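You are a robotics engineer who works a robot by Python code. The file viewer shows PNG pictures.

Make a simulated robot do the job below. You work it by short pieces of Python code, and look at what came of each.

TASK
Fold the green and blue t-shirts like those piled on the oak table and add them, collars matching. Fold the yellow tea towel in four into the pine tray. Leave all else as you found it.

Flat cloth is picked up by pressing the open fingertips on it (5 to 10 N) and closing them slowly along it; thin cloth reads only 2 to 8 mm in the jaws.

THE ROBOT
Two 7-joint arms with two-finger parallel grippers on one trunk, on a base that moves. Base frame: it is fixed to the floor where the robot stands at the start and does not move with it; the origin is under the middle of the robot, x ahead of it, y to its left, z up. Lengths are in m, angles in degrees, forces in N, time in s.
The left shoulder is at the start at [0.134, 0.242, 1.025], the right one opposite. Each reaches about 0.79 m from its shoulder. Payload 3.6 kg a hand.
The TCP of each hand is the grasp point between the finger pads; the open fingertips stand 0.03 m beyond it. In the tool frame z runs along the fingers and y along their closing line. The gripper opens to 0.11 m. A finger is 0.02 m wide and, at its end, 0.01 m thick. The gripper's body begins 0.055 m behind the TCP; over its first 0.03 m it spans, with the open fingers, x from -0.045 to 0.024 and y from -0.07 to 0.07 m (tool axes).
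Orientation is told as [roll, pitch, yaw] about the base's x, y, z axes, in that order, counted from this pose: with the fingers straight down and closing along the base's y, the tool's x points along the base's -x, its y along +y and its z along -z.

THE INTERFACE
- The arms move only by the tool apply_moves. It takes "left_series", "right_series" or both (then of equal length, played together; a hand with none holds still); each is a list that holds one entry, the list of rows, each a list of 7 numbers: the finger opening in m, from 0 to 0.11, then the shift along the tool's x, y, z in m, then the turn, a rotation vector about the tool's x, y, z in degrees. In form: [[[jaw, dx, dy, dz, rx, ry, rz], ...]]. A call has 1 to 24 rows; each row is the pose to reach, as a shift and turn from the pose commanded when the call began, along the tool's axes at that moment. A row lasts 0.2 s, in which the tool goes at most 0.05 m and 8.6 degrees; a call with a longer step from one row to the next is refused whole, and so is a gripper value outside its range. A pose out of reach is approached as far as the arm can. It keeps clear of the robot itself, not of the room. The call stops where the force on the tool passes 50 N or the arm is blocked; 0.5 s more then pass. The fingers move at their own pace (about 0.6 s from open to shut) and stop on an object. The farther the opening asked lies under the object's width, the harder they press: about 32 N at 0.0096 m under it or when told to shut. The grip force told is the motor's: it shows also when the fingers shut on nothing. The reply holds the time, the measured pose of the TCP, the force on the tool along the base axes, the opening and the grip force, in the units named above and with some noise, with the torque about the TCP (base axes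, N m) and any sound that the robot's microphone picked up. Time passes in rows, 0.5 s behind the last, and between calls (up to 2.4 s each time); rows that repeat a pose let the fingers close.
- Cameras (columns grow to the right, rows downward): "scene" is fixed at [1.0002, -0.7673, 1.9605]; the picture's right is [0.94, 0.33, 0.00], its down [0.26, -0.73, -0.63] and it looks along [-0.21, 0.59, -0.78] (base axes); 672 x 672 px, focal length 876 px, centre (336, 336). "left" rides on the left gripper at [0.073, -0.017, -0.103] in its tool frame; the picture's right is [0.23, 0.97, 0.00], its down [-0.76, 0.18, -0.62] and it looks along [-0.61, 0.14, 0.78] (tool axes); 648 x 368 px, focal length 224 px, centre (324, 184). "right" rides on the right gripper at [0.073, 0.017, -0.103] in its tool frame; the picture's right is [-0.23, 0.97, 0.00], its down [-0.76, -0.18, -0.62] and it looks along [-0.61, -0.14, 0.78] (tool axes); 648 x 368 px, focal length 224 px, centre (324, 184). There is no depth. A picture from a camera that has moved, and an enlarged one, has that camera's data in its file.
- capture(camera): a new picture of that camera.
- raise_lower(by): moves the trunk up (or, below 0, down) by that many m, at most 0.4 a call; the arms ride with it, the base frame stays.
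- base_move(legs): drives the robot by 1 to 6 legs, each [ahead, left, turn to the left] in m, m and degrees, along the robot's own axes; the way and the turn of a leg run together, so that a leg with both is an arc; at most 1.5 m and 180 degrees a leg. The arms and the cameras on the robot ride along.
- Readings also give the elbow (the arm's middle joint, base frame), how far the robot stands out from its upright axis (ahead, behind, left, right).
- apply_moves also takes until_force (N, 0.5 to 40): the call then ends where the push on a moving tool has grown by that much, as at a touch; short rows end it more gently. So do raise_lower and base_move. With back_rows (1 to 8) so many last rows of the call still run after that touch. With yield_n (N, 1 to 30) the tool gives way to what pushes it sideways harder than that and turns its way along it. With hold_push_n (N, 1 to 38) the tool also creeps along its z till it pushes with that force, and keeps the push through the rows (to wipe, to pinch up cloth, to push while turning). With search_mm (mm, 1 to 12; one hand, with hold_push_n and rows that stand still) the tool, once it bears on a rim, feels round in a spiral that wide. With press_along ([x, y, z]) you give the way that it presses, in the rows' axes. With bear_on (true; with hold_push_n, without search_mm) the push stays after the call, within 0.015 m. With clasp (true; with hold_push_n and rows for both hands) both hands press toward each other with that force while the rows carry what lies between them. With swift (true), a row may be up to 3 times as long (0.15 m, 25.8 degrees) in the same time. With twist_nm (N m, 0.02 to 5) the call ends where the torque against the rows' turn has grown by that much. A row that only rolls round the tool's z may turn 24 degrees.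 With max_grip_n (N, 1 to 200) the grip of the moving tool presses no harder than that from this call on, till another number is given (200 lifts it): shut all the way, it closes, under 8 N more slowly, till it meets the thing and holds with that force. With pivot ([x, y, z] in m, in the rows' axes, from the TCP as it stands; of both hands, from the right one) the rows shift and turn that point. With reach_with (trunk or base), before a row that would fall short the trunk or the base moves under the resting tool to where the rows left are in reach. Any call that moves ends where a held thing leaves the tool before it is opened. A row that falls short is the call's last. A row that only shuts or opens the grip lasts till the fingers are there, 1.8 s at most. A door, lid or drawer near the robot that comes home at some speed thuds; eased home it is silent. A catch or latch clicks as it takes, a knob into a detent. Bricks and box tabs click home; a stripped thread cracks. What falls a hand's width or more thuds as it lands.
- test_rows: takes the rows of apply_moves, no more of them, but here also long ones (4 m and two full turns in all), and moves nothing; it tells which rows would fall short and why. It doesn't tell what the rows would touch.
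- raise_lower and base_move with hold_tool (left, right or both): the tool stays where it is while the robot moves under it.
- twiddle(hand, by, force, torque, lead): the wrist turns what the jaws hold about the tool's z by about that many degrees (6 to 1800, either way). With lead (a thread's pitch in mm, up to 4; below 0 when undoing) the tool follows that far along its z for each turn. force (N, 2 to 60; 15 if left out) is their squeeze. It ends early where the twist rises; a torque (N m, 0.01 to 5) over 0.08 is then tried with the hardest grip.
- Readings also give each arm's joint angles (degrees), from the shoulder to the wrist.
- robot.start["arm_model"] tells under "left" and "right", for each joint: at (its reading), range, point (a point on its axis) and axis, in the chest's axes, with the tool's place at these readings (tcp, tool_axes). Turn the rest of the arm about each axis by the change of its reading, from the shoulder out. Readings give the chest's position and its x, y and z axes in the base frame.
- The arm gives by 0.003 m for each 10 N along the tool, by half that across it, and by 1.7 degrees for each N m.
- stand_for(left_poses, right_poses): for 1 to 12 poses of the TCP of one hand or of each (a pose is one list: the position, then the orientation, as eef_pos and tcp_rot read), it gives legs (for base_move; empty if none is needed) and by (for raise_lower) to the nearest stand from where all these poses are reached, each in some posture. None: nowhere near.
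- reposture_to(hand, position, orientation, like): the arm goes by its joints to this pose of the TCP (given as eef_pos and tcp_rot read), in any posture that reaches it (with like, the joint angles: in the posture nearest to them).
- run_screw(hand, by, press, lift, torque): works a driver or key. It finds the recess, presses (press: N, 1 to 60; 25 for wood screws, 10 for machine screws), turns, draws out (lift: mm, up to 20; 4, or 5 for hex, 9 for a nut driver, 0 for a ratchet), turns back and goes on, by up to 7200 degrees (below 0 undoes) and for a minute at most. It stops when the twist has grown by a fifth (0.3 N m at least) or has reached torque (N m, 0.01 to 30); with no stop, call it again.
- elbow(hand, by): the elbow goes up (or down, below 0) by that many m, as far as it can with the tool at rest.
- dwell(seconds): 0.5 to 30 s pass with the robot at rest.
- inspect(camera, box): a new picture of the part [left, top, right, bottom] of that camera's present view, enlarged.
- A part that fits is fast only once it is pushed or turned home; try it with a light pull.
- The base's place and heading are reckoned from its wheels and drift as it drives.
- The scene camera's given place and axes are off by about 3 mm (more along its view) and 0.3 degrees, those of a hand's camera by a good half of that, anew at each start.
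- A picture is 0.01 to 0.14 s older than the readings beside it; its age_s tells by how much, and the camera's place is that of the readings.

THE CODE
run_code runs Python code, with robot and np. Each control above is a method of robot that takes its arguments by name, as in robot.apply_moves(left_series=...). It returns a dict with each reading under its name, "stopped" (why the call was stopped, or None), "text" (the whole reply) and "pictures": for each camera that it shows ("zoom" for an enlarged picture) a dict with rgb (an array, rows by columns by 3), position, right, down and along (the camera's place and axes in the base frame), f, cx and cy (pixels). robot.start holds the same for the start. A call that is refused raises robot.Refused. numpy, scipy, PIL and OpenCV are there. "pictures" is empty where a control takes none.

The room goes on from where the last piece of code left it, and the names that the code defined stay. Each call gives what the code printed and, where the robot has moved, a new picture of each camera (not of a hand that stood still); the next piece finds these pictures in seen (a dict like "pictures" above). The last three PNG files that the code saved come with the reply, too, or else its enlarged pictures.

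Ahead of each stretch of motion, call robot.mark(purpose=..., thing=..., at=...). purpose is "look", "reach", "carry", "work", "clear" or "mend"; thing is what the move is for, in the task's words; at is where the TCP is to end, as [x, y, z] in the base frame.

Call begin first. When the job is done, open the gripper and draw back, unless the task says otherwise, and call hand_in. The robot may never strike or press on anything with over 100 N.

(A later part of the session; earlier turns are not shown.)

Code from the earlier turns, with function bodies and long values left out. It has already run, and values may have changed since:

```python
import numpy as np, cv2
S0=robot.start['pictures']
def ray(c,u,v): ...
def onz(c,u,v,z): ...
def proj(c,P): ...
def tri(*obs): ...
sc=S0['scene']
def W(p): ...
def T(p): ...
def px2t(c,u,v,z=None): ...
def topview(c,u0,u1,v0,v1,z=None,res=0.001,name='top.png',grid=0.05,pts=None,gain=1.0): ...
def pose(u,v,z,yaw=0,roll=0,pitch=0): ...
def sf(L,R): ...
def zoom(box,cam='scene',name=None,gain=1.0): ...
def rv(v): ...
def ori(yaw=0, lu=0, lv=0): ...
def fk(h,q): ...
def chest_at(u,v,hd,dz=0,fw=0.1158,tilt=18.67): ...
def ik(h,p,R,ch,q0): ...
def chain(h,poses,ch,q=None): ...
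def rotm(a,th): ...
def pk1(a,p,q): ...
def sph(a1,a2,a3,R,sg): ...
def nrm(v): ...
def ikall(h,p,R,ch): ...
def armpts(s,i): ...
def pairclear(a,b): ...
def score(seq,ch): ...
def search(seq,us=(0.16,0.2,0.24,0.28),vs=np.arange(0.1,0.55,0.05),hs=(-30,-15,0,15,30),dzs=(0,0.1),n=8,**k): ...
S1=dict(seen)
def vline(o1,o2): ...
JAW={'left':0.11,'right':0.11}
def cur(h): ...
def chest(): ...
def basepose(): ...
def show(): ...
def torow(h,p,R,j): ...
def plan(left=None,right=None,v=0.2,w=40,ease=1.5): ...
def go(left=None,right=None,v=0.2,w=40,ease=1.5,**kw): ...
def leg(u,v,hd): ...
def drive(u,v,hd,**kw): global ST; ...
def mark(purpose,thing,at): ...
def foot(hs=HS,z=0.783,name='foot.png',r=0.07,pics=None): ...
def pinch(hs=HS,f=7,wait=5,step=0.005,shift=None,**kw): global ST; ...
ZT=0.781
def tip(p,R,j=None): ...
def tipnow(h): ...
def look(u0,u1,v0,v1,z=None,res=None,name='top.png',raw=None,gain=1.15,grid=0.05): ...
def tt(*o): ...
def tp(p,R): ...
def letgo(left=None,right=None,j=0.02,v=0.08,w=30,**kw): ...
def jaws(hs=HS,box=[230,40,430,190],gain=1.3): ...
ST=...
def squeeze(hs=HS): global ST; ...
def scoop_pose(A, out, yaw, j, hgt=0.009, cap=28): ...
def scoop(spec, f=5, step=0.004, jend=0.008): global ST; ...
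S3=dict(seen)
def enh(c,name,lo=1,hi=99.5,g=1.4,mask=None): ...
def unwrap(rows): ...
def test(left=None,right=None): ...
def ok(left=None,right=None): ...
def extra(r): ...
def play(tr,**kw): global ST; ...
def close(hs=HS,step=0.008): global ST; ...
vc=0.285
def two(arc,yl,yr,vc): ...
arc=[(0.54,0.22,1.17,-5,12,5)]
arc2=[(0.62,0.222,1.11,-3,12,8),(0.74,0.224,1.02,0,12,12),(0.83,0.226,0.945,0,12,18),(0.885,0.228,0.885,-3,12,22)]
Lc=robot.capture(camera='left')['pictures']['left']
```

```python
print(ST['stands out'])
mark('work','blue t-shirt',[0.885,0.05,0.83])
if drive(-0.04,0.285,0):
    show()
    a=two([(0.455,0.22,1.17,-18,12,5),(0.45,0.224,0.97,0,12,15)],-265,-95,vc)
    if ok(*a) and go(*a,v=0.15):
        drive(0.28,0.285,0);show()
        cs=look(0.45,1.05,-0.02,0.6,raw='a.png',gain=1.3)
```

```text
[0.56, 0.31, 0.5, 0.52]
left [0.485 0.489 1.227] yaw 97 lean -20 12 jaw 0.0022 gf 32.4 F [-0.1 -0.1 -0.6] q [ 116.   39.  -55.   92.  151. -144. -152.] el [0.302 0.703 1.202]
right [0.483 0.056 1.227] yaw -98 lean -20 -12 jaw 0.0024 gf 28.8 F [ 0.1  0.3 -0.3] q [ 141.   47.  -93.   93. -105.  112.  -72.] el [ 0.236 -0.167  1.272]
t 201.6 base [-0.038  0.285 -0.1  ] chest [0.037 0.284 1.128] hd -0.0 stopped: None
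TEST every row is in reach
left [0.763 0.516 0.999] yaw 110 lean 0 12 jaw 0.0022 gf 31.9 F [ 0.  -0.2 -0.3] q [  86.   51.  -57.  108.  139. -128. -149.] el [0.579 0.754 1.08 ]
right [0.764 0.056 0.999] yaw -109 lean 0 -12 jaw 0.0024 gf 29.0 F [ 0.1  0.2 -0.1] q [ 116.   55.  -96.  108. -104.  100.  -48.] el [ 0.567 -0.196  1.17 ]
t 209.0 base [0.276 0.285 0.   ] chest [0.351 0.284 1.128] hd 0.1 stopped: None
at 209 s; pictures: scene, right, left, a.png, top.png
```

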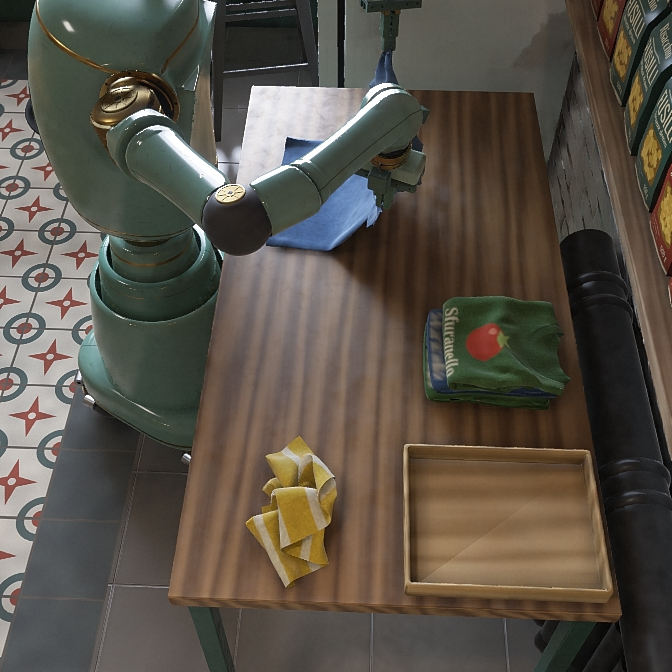

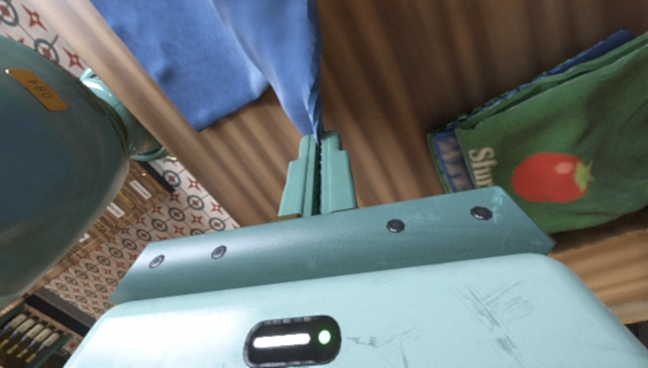

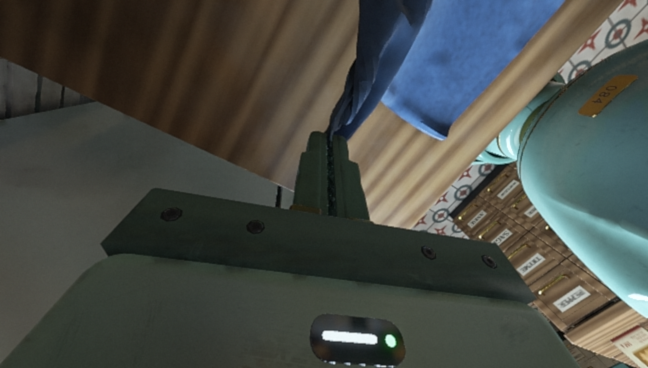

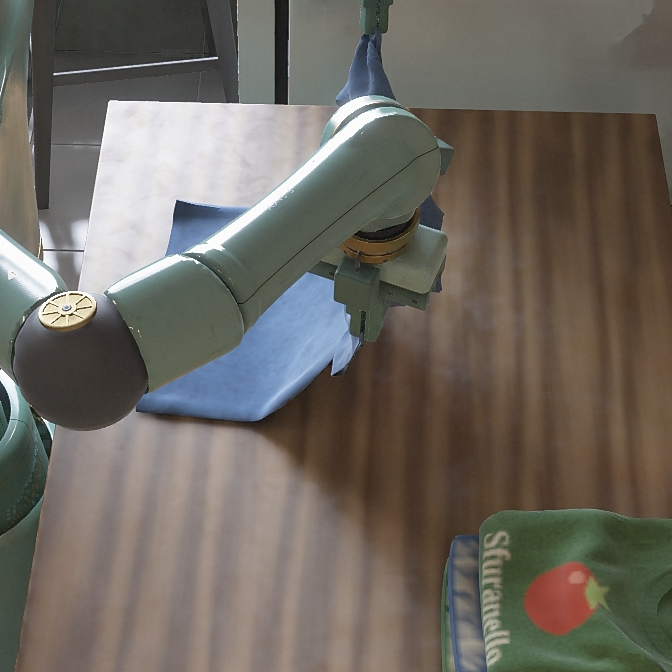

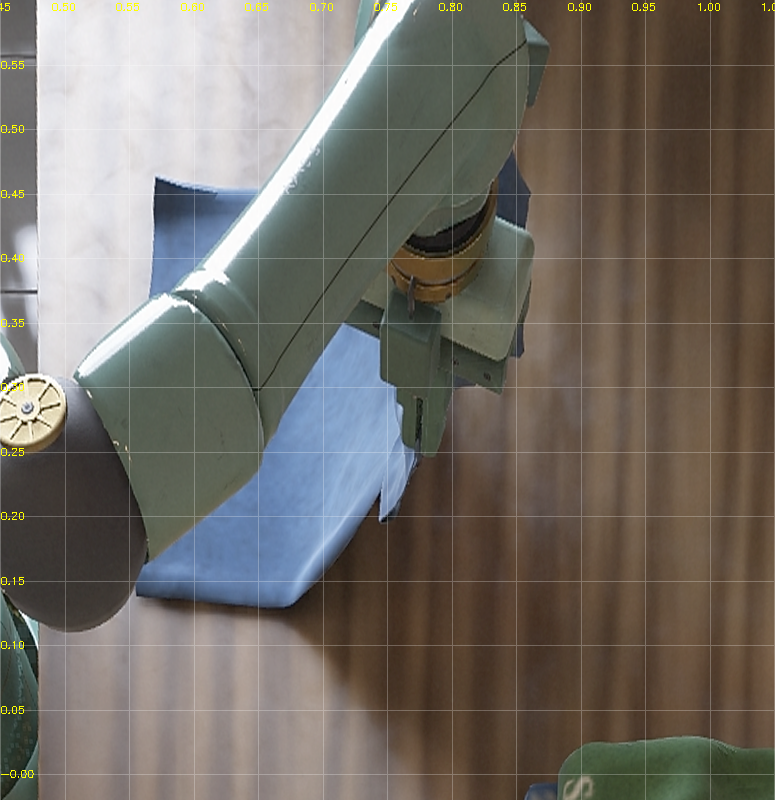

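```python
a=two([(0.84,0.227,0.935,0,12,20),(0.89,0.231,0.875,0,12,25)],-265,-95,vc+0.003)
if ok(*a) and go(*a,v=0.1):
    show();cs=zoom([340,80,540,280]);enh(cs,'a.png',g=1.2)
```

```text
TEST every row is in reach
left [0.889 0.525 0.905] yaw 119 lean 0 12 jaw 0.0022 gf 32.6 F [-0.2 -0.4 -0.2] q [  79.   33.  -53.   71.  116. -122. -168.] el [0.629 0.675 1.032]
right [0.89  0.05  0.904] yaw -119 lean -0 -12 jaw 0.0024 gf 28.5 F [-0.3 -0.   0.2] q [ 103.   38.  -98.   71. -104.   91.  -55.] el [ 0.634 -0.124  1.124]
t 212.0 base [0.276 0.285 0.   ] chest [0.35  0.284 1.128] hd 0.1 stopped: None
at 212 s; pictures: scene, right, left, a.png
```

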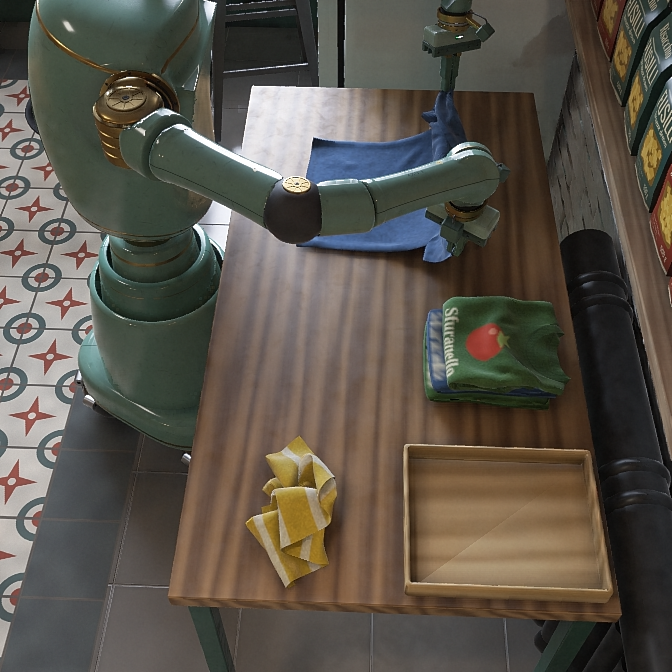

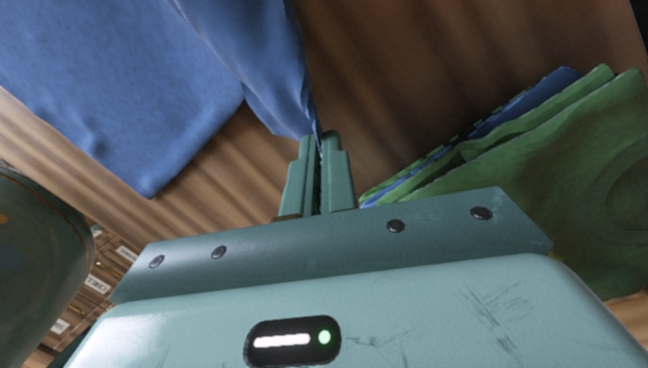

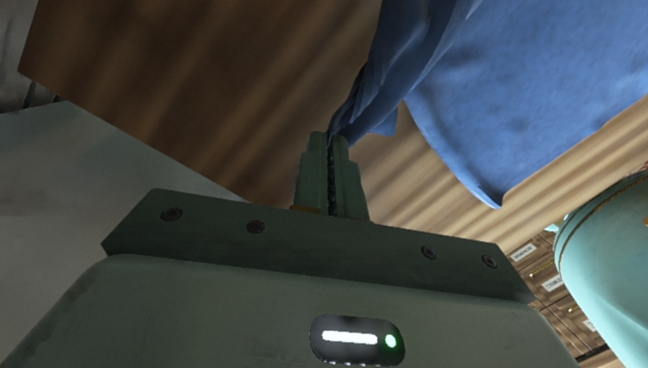

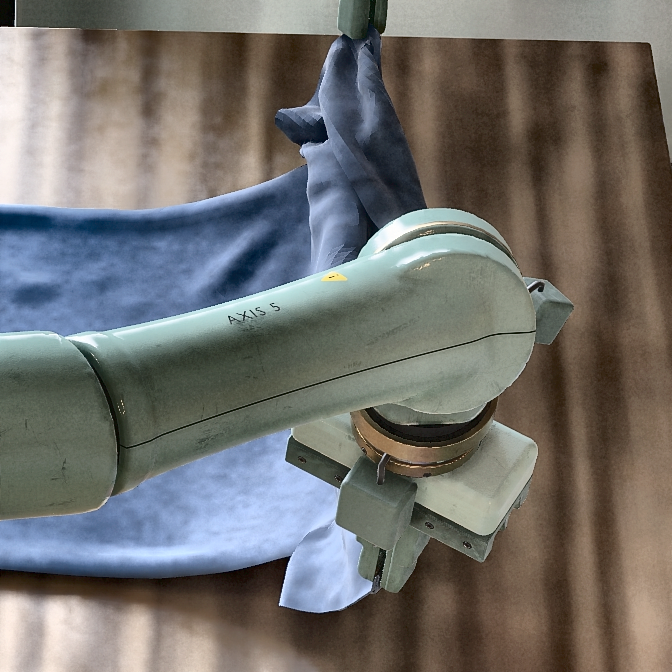

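```python
cs=zoom([405,80,485,160]);enh(cs,'a.png',g=1.3);cl=zoom([290,0,510,160],'left');enh(cl,'b.png',g=1.5);cr=zoom([150,0,370,160],'right');enh(cr,'c.png',g=1.2);
```

```text
at 213 s; pictures: a.png, b.png, c.png
```

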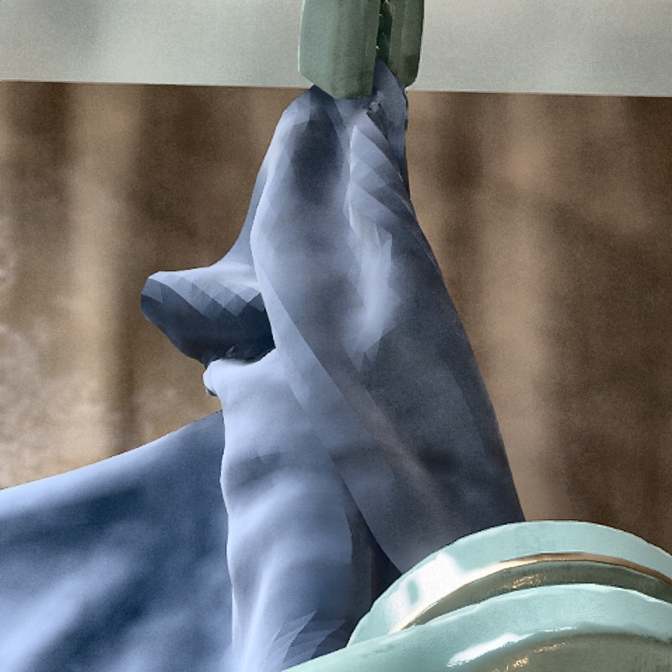

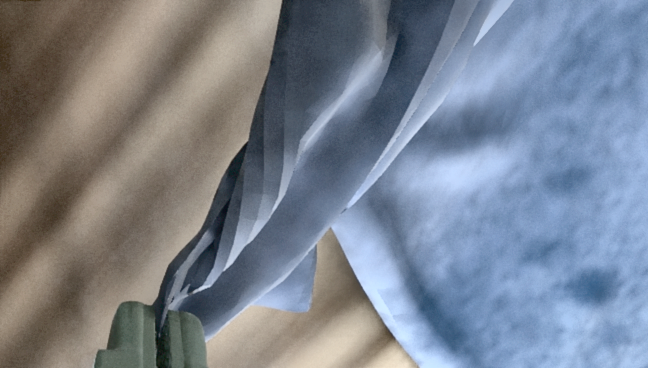

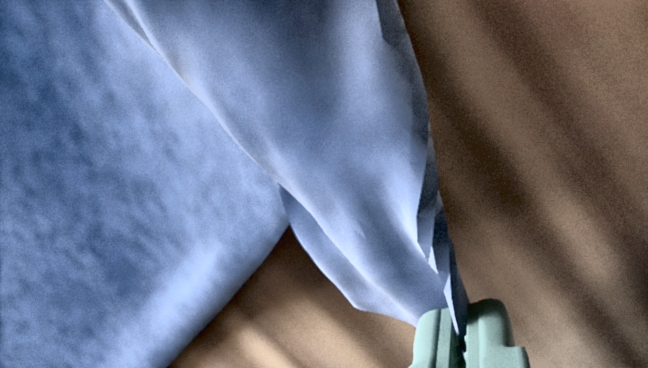

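```python
a=two([(0.875,0.231,0.845,0,12,27),(0.84,0.231,0.815,0,12,28),(0.82,0.231,0.797,0,12,28)],-265,-95,vc+0.003)
if ok(*a) and go(*a,v=0.08):
    show();cs=look(0.45,1.05,-0.02,0.6,raw='a.png',gain=1.3)
```

```text
TEST every row is in reach
left [0.82  0.524 0.826] yaw 123 lean -0 12 jaw 0.0022 gf 32.2 F [-0.1  0.   0.1] q [  63.   42.  -52.   90.  107. -111. -163.] el [0.574 0.716 0.983]
right [0.819 0.051 0.826] yaw -122 lean 0 -12 jaw 0.0024 gf 28.6 F [0.2 0.2 0.1] q [  94.   46.  -98.   90. -109.   80.  -38.] el [ 0.601 -0.164  1.087]
t 214.9 base [0.276 0.285 0.   ] chest [0.35  0.284 1.128] hd 0.1 stopped: None
at 215 s; pictures: scene, right, left, a.png, top.png
```

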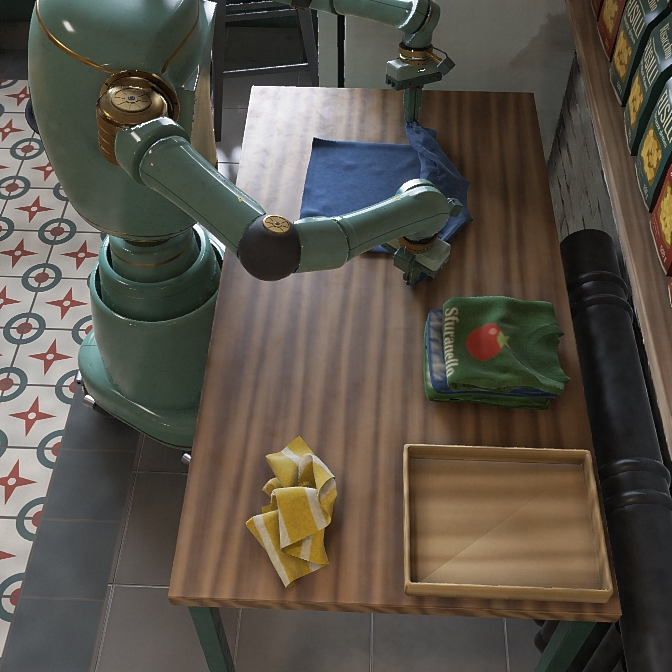

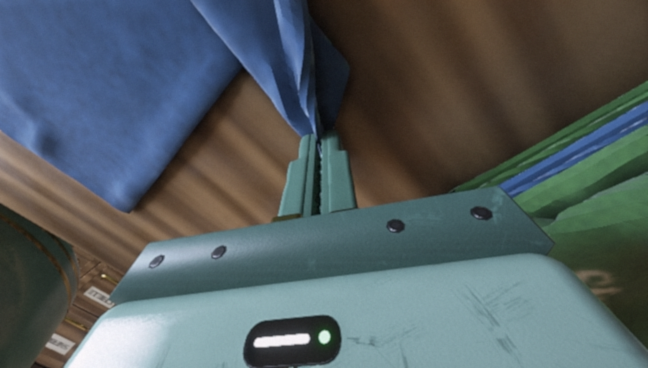

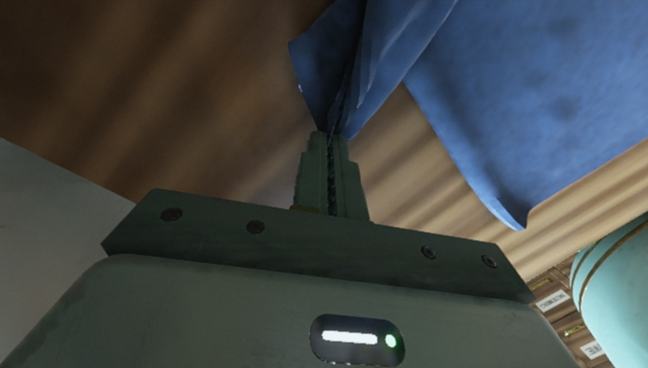

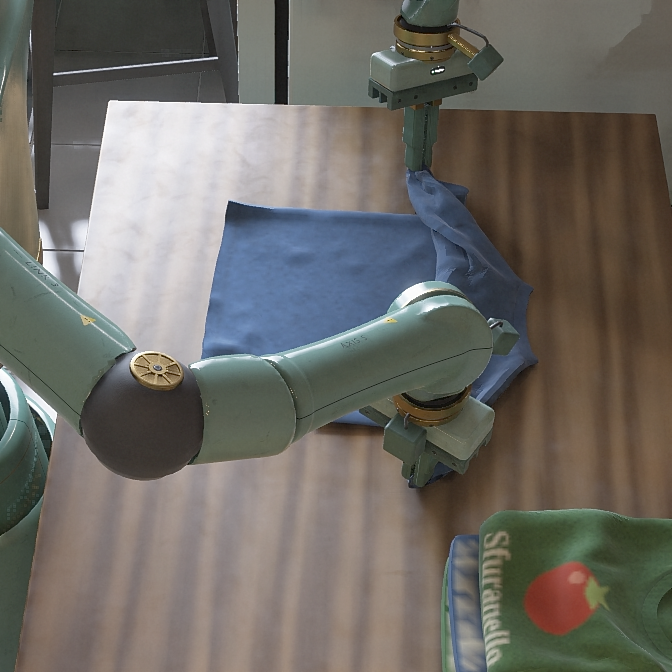

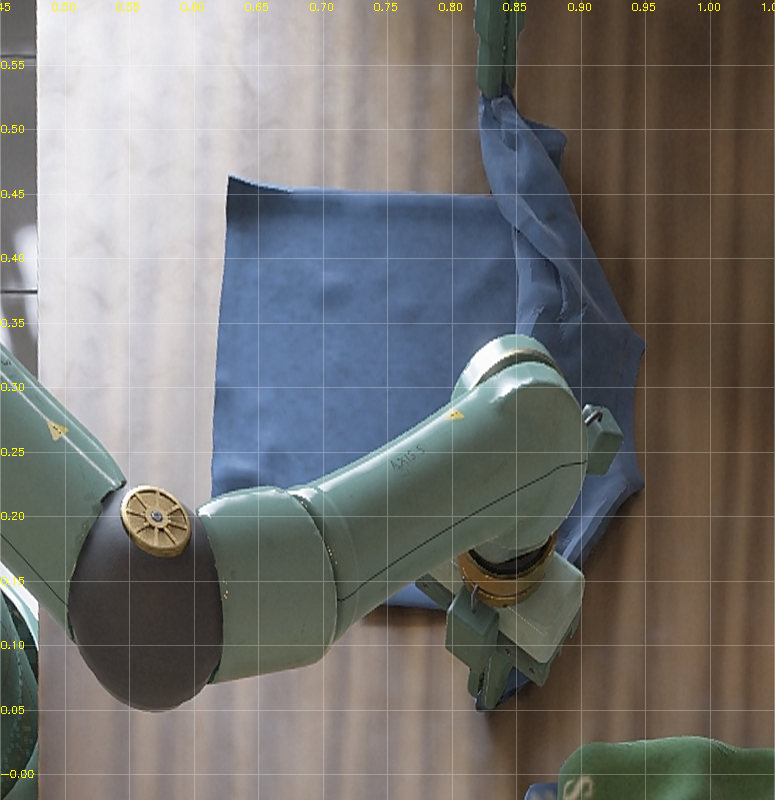

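```python
a=two([(0.85,0.232,0.797,0,12,28),(0.885,0.232,0.793,0,12,28)],-265,-95,vc+0.003)
if ok(*a) and go(*a,v=0.07):
    show();cs=look(0.45,1.05,-0.02,0.6,raw='a.png',gain=1.3)
```

```text
TEST every row is in reach
left [0.885 0.527 0.823] yaw 122 lean -0 12 jaw 0.0022 gf 32.1 F [-0.3  0.1 -0.3] q [  64.   26.  -38.   68.   99. -121. -173.] el [0.61  0.65  0.967]
right [0.885 0.049 0.823] yaw -122 lean -0 -12 jaw 0.0024 gf 28.4 F [-0.1 -0.2  0. ] q [  93.   36.  -98.   68. -105.   82.  -51.] el [ 0.635 -0.118  1.081]
t 216.6 base [0.276 0.285 0.   ] chest [0.35  0.284 1.128] hd 0.1 stopped: None
at 217 s; pictures: scene, right, left, a.png, top.png
```

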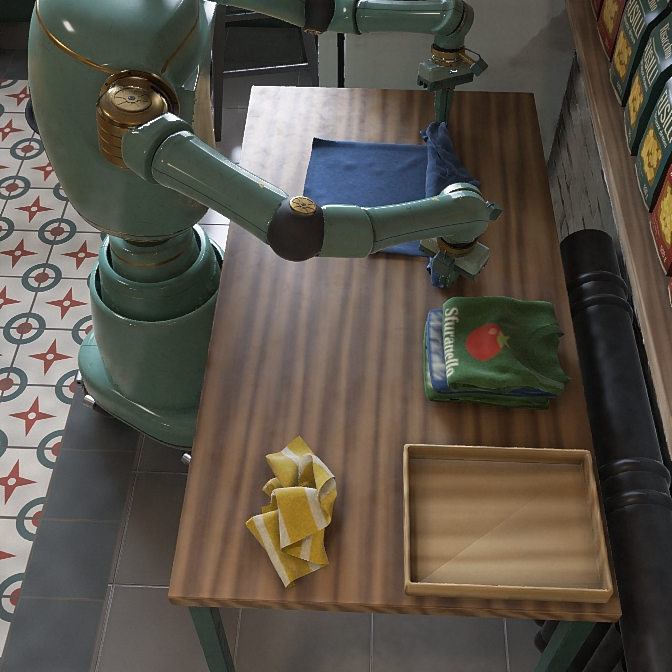

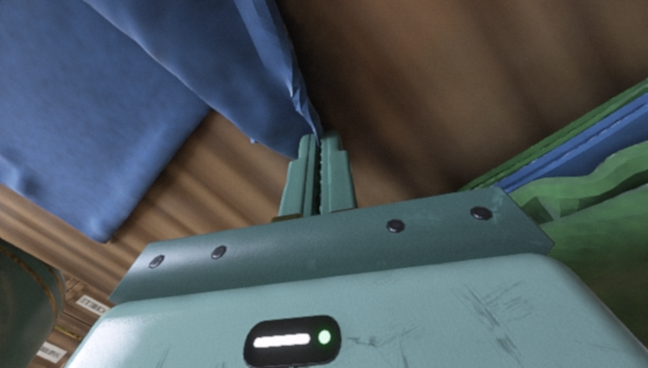

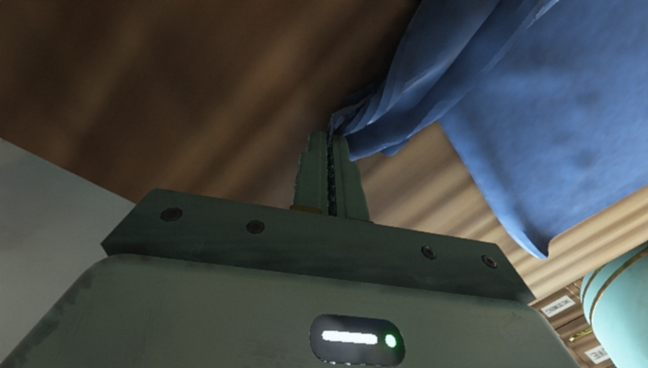

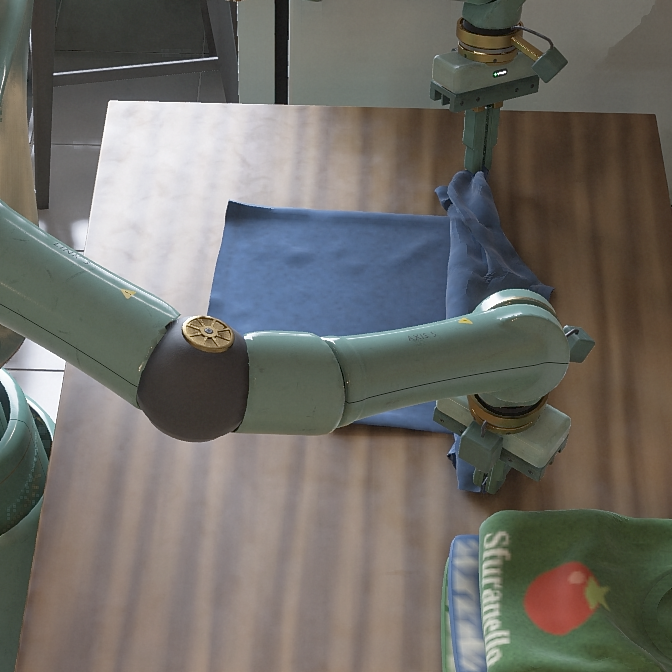

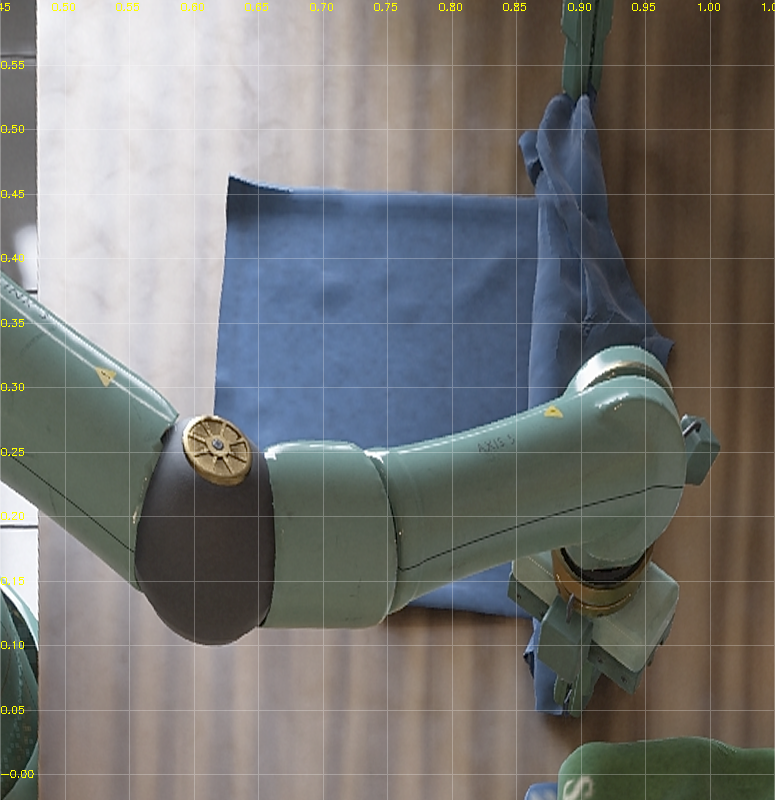

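```python
Lw=[tip([0.885,0.53,0.83],ori(-235,0,12),0.03),tip([0.76,0.46,0.91],ori(-200,0,8),0.11)]
Rw=[tip([0.885,0.045,0.83],ori(-125,0,-12),0.03),tip([0.86,0.04,0.93],ori(-180,0,-5),0.11)]
if ok(Lw,Rw):
    mark('clear','blue t-shirt',Rw[-1][0]);letgo(Lw,Rw,j=0.022,v=0.14,w=42)
    mark('reach','blue t-shirt',[0.94,0.28,0.84]);drive(0.23,0.10,25);show()
    cs=look(0.45,1.05,-0.02,0.6,raw='a.png',gain=1.3)
```

```text
TEST every row is in reach
left [0.592 0.468 0.94 ] yaw -175 lean -3 7 jaw 0.1099 gf 0.0 F [-0.1  0.1 -0.3] q [  79.   42.  -60.  110.  127. -127.  -93.] el [0.343 0.632 1.042]
right [0.862 0.123 0.96 ] yaw -155 lean 2 -4 jaw 0.1097 gf 0.2 F [ 0.2 -0.1  0.1] q [ 109.   42.  -97.   82. -113.  103.    8.] el [ 0.72  -0.14   1.154]
t 221.7 base [ 0.227  0.103 25.1  ] chest [0.295 0.133 1.128] hd 25.0 stopped: None
at 222 s; pictures: scene, right, left, a.png, top.png
```

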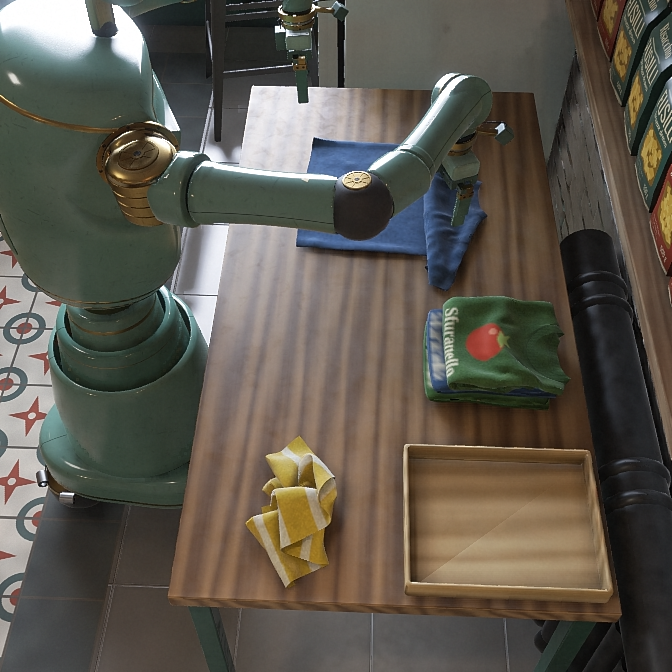

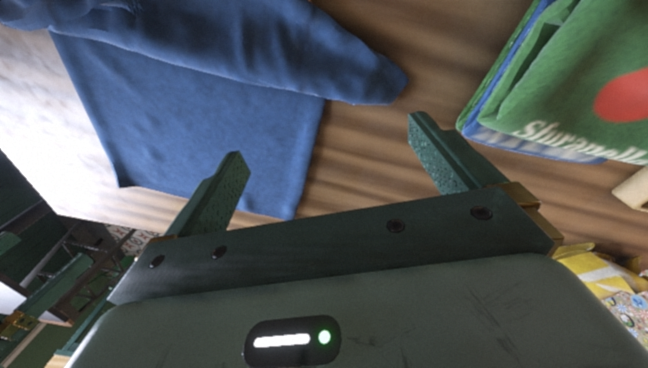

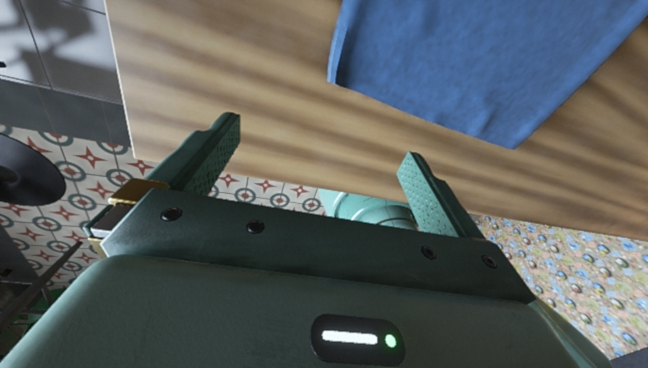

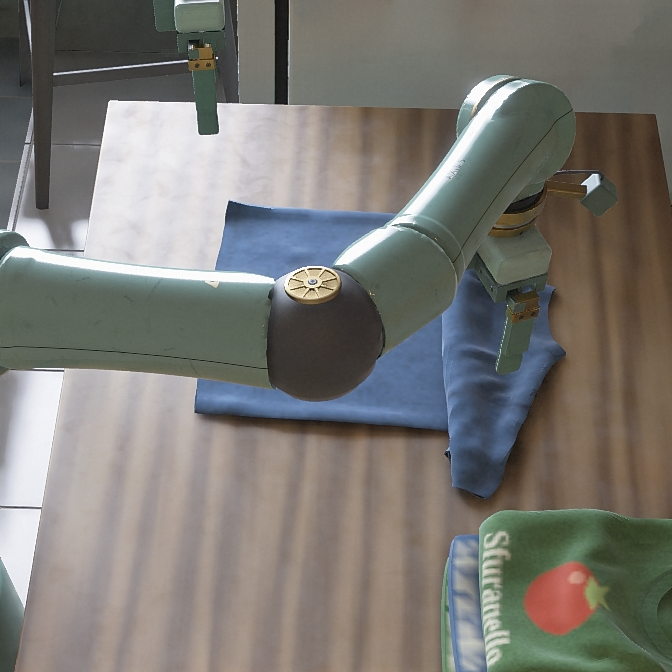

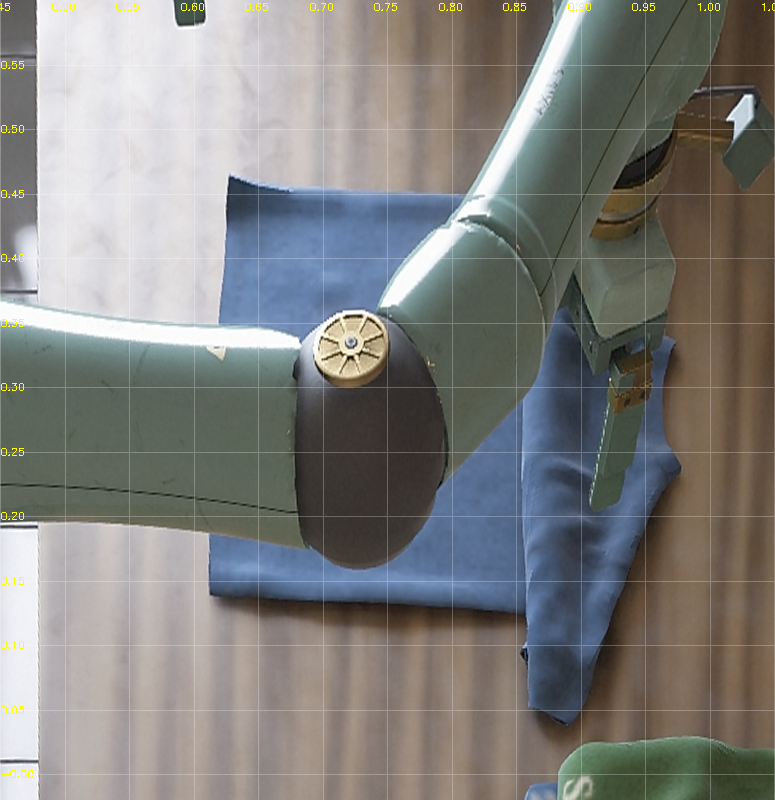

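```python
Lc=robot.capture(camera='left')['pictures']['left'];Rc=robot.capture(camera='right')['pictures']['right']
print(px2t(Lc,329,81,0.788),px2t(Lc,513,149,0.784),px2t(Rc,293,220,0.784),px2t(Rc,325,99,0.786))
Lw=[tip([0.67,0.305,0.84],ori(-182),0.11),tip([0.67,0.297,0.79],ori(-182),0.11)]
Rw=[tip([0.94,0.275,0.85],ori(-180,-8,0),0.09),tip([0.946,0.288,0.792],ori(-180,-8,0),0.09)]
if ok(Lw+[tip([0.565,0.302,0.78],ori(-182))],Rw+[tip([0.947,0.288,0.78],ori(-180,-8,0))]):
    mark('reach','blue t-shirt',Rw[-1][0]);go(Lw,Rw,v=0.13);show();foot(['right'],r=0.09)
```

```text
[0.613 0.447 0.788] [0.6   0.144 0.784] [0.606 0.147 0.784] [0.842 0.133 0.786]
TEST right hand would fall short: row 1, 2, 3 (row 1: the arm is stretched; short by 0.01 m and 1.0 degrees; the last pose is in reach with the trunk moved by -0.15 m; with reach_with the robot looks for a place from which the rows are in reach)
at 222 s; pictures: scene
```

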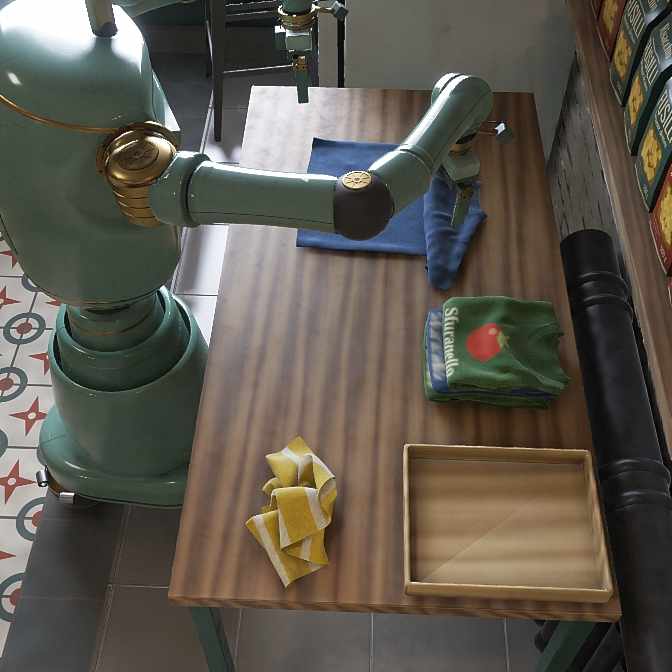

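```python
OFF=np.array([-0.012,0.005,0])
def fix(c):
    c=dict(c);c['position']=np.array(c['position'])+W(OFF);return c
def look(u0,u1,v0,v1,z=None,res=None,name='top.png',raw=None,gain=1.25,grid=0.05):
    z=ZT+0.004 if z is None else z
    q=proj(fix(sc),W([[u,v,z] for u in (u0,u1) for v in (v0,v1)]));m=(q.min(0)+q.max(0))/2;s=min(336,(q.max(0)-q.min(0)).max()/2+3)
    m=np.clip(m,s,672-s)
    c=fix(zoom([m[0]-s,m[1]-s,m[0]+s,m[1]+s],name=raw,gain=gain))
    topview(c,u0,u1,v0,v1,z=z,res=res or max(u1-u0,v1-v0)/800,name=name,gain=gain,grid=grid);return c
def slide(shift,f=3.5,wait=4,step=0.012,turn=None):
    global ST
    n=max(1,int(np.ceil(max(np.linalg.norm(s) for s in shift.values())/step)));a={}
    for h,s in shift.items():
        sh=cur(h)[1].T@np.array(s,float);tz=(turn or {}).get(h,0)
        a[h+'_series']=[[[JAW[h],0,0,0,0,0,0]]*wait+[[JAW[h],*(sh*i/n),0,0,tz*i/n] for i in range(1,n+1)]]
    ST=robot.apply_moves(**a,hold_push_n=f);extra(ST);show()
Rw=[tip([0.93,0.275,0.85],ori(-180,-16,0),0.09),tip([0.94,0.288,0.79],ori(-180,-16,0),0.09)]
Lw=[tip([0.655,0.305,0.84],ori(-182),0.11),tip([0.655,0.295,0.787],ori(-182),0.11)]
if ok(Lw+[tip([0.55,0.3,0.78],ori(-182))],Rw+[tip([0.944,0.288,0.778],ori(-180,-16,0))]):
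    mark('reach','blue t-shirt',Rw[-1][0]);go(Lw,Rw,v=0.13)
    mark('work','blue t-shirt',[0.56,0.295,0.813]);slide({'left':[-0.095,0,0],'right':[0,0,0]},turn={'left':-2})
    cs=look(0.45,1.05,-0.02,0.6,raw='a.png',gain=1.3)
```

```text
TEST right hand would fall short: row 3 (row 3: the arm is stretched; short by 0.013 m and 0.0 degrees; the last pose is in reach with the trunk moved by -0.1 m; with reach_with the robot looks for a place from which the rows are in reach)
at 222 s; pictures: scene
```

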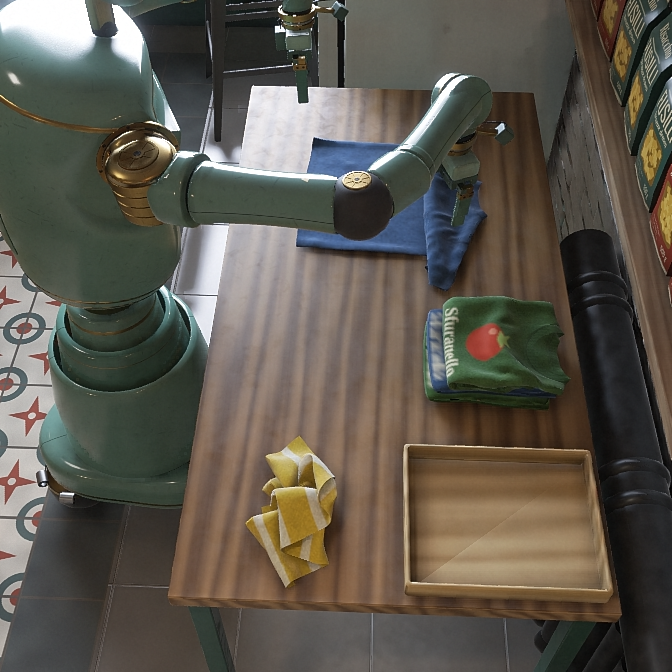

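```python
Rw=[tip([0.925,0.275,0.85],ori(-180,-27,0),0.09),tip([0.94,0.288,0.791],ori(-180,-27,0),0.09)]
if ok(Lw+[tip([0.55,0.3,0.78],ori(-182))],Rw+[tip([0.944,0.288,0.782],ori(-180,-27,0))]):
    mark('reach','blue t-shirt',Rw[-1][0]);go(Lw,Rw,v=0.13)
    mark('work','blue t-shirt',[0.56,0.295,0.813]);slide({'left':[-0.095,0,0],'right':[0,0,0]},turn={'left':-2})
    cs=look(0.45,1.05,-0.02,0.6,raw='a.png',gain=1.3)
```

```text
TEST every row is in reach
left [0.56  0.295 0.813] yaw 180 lean -0 -0 jaw 0.1099 gf 0.0 F [ 2.6 -0.7  3.9] q [  70.   20.  -81.  114.  104. -123.  -73.] el [0.413 0.542 0.971]
right [0.928 0.288 0.815] yaw 180 lean -27 -0 jaw 0.0895 gf 0.0 F [-1.5  0.   4.1] q [  90.    6.  -98.   43. -139.   77.   52.] el [0.693 0.05  1.059]
t 227.6 base [ 0.227  0.103 25.1  ] chest [0.295 0.132 1.129] hd 25.0 stopped: None
at 228 s; pictures: scene, right, left, a.png, top.png
```

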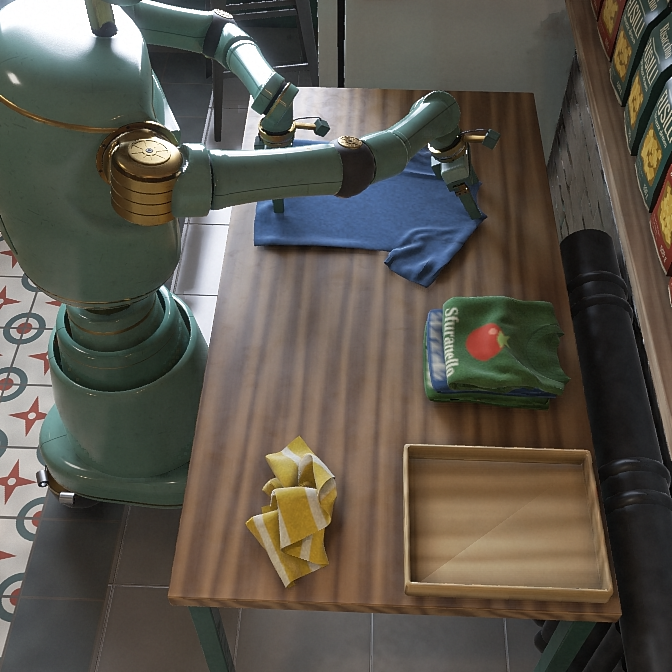

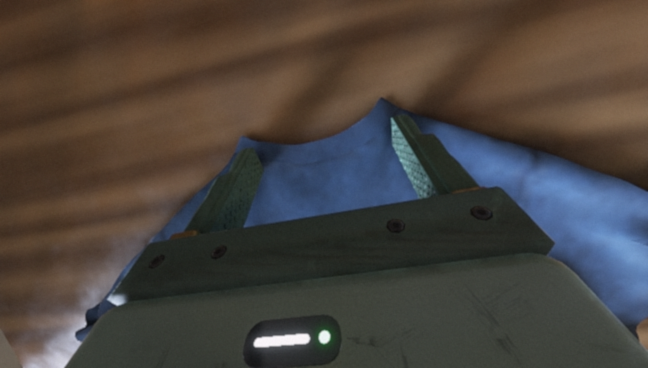

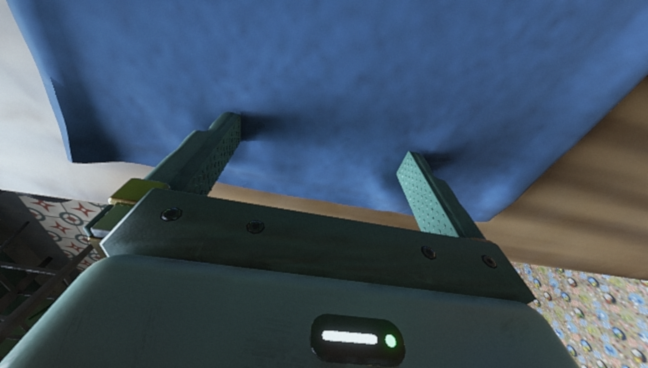

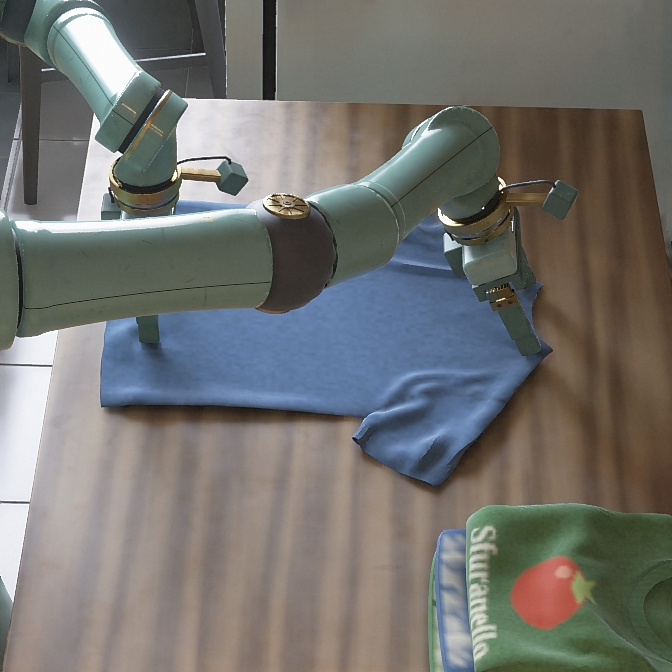

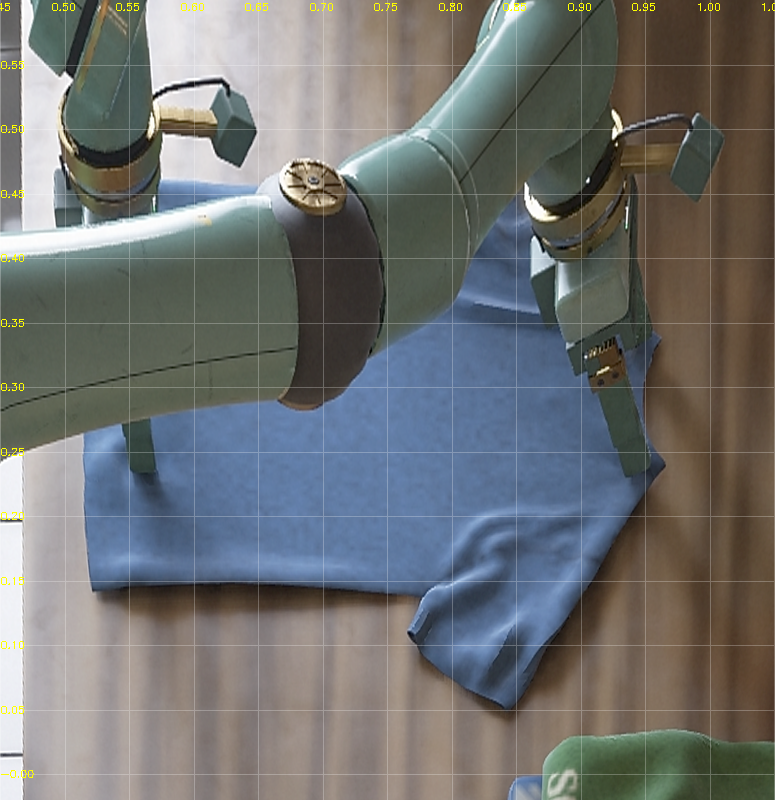

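```python
Lw=[tip([0.56,0.292,0.82],ori(-180),0.11),tip([0.556,0.17,0.83],ori(-180,0,-2),0.028),tip([0.555,0.152,0.802],ori(-180,0,-3),0.028)]
Rw=[tip([0.93,0.285,0.83],ori(-180,-24,0),0.09),tip([0.848,0.08,0.835],ori(-180,-3,0),0.028),tip([0.84,0.062,0.802],ori(-180,0,0),0.028)]
if ok(Lw,Rw):
    mark('reach','blue t-shirt',Rw[-1][0]);go(Lw,Rw,v=0.15);show()
    cs=look(0.45,1.05,-0.02,0.6,raw='a.png',gain=1.3);foot(z=0.784)
```

```text
TEST every row is in reach
left [0.555 0.151 0.831] yaw 180 lean 0 -3 jaw 0.0281 gf 0.1 F [-0.   0.3  0.2] q [  77.   -6.  -91.  102.  110. -124.  -54.] el [0.49  0.422 0.998]
right [0.84  0.062 0.831] yaw 180 lean -0 0 jaw 0.0278 gf 0.0 F [ 0.4 -0.4 -0.2] q [  94.   50.  -98.   92. -123.   92.   41.] el [ 0.707 -0.184  1.092]
t 230.6 base [ 0.227  0.103 25.1  ] chest [0.295 0.132 1.129] hd 25.0 stopped: None
at 231 s; pictures: scene, right, left, a.png, top.png, foot.png
```

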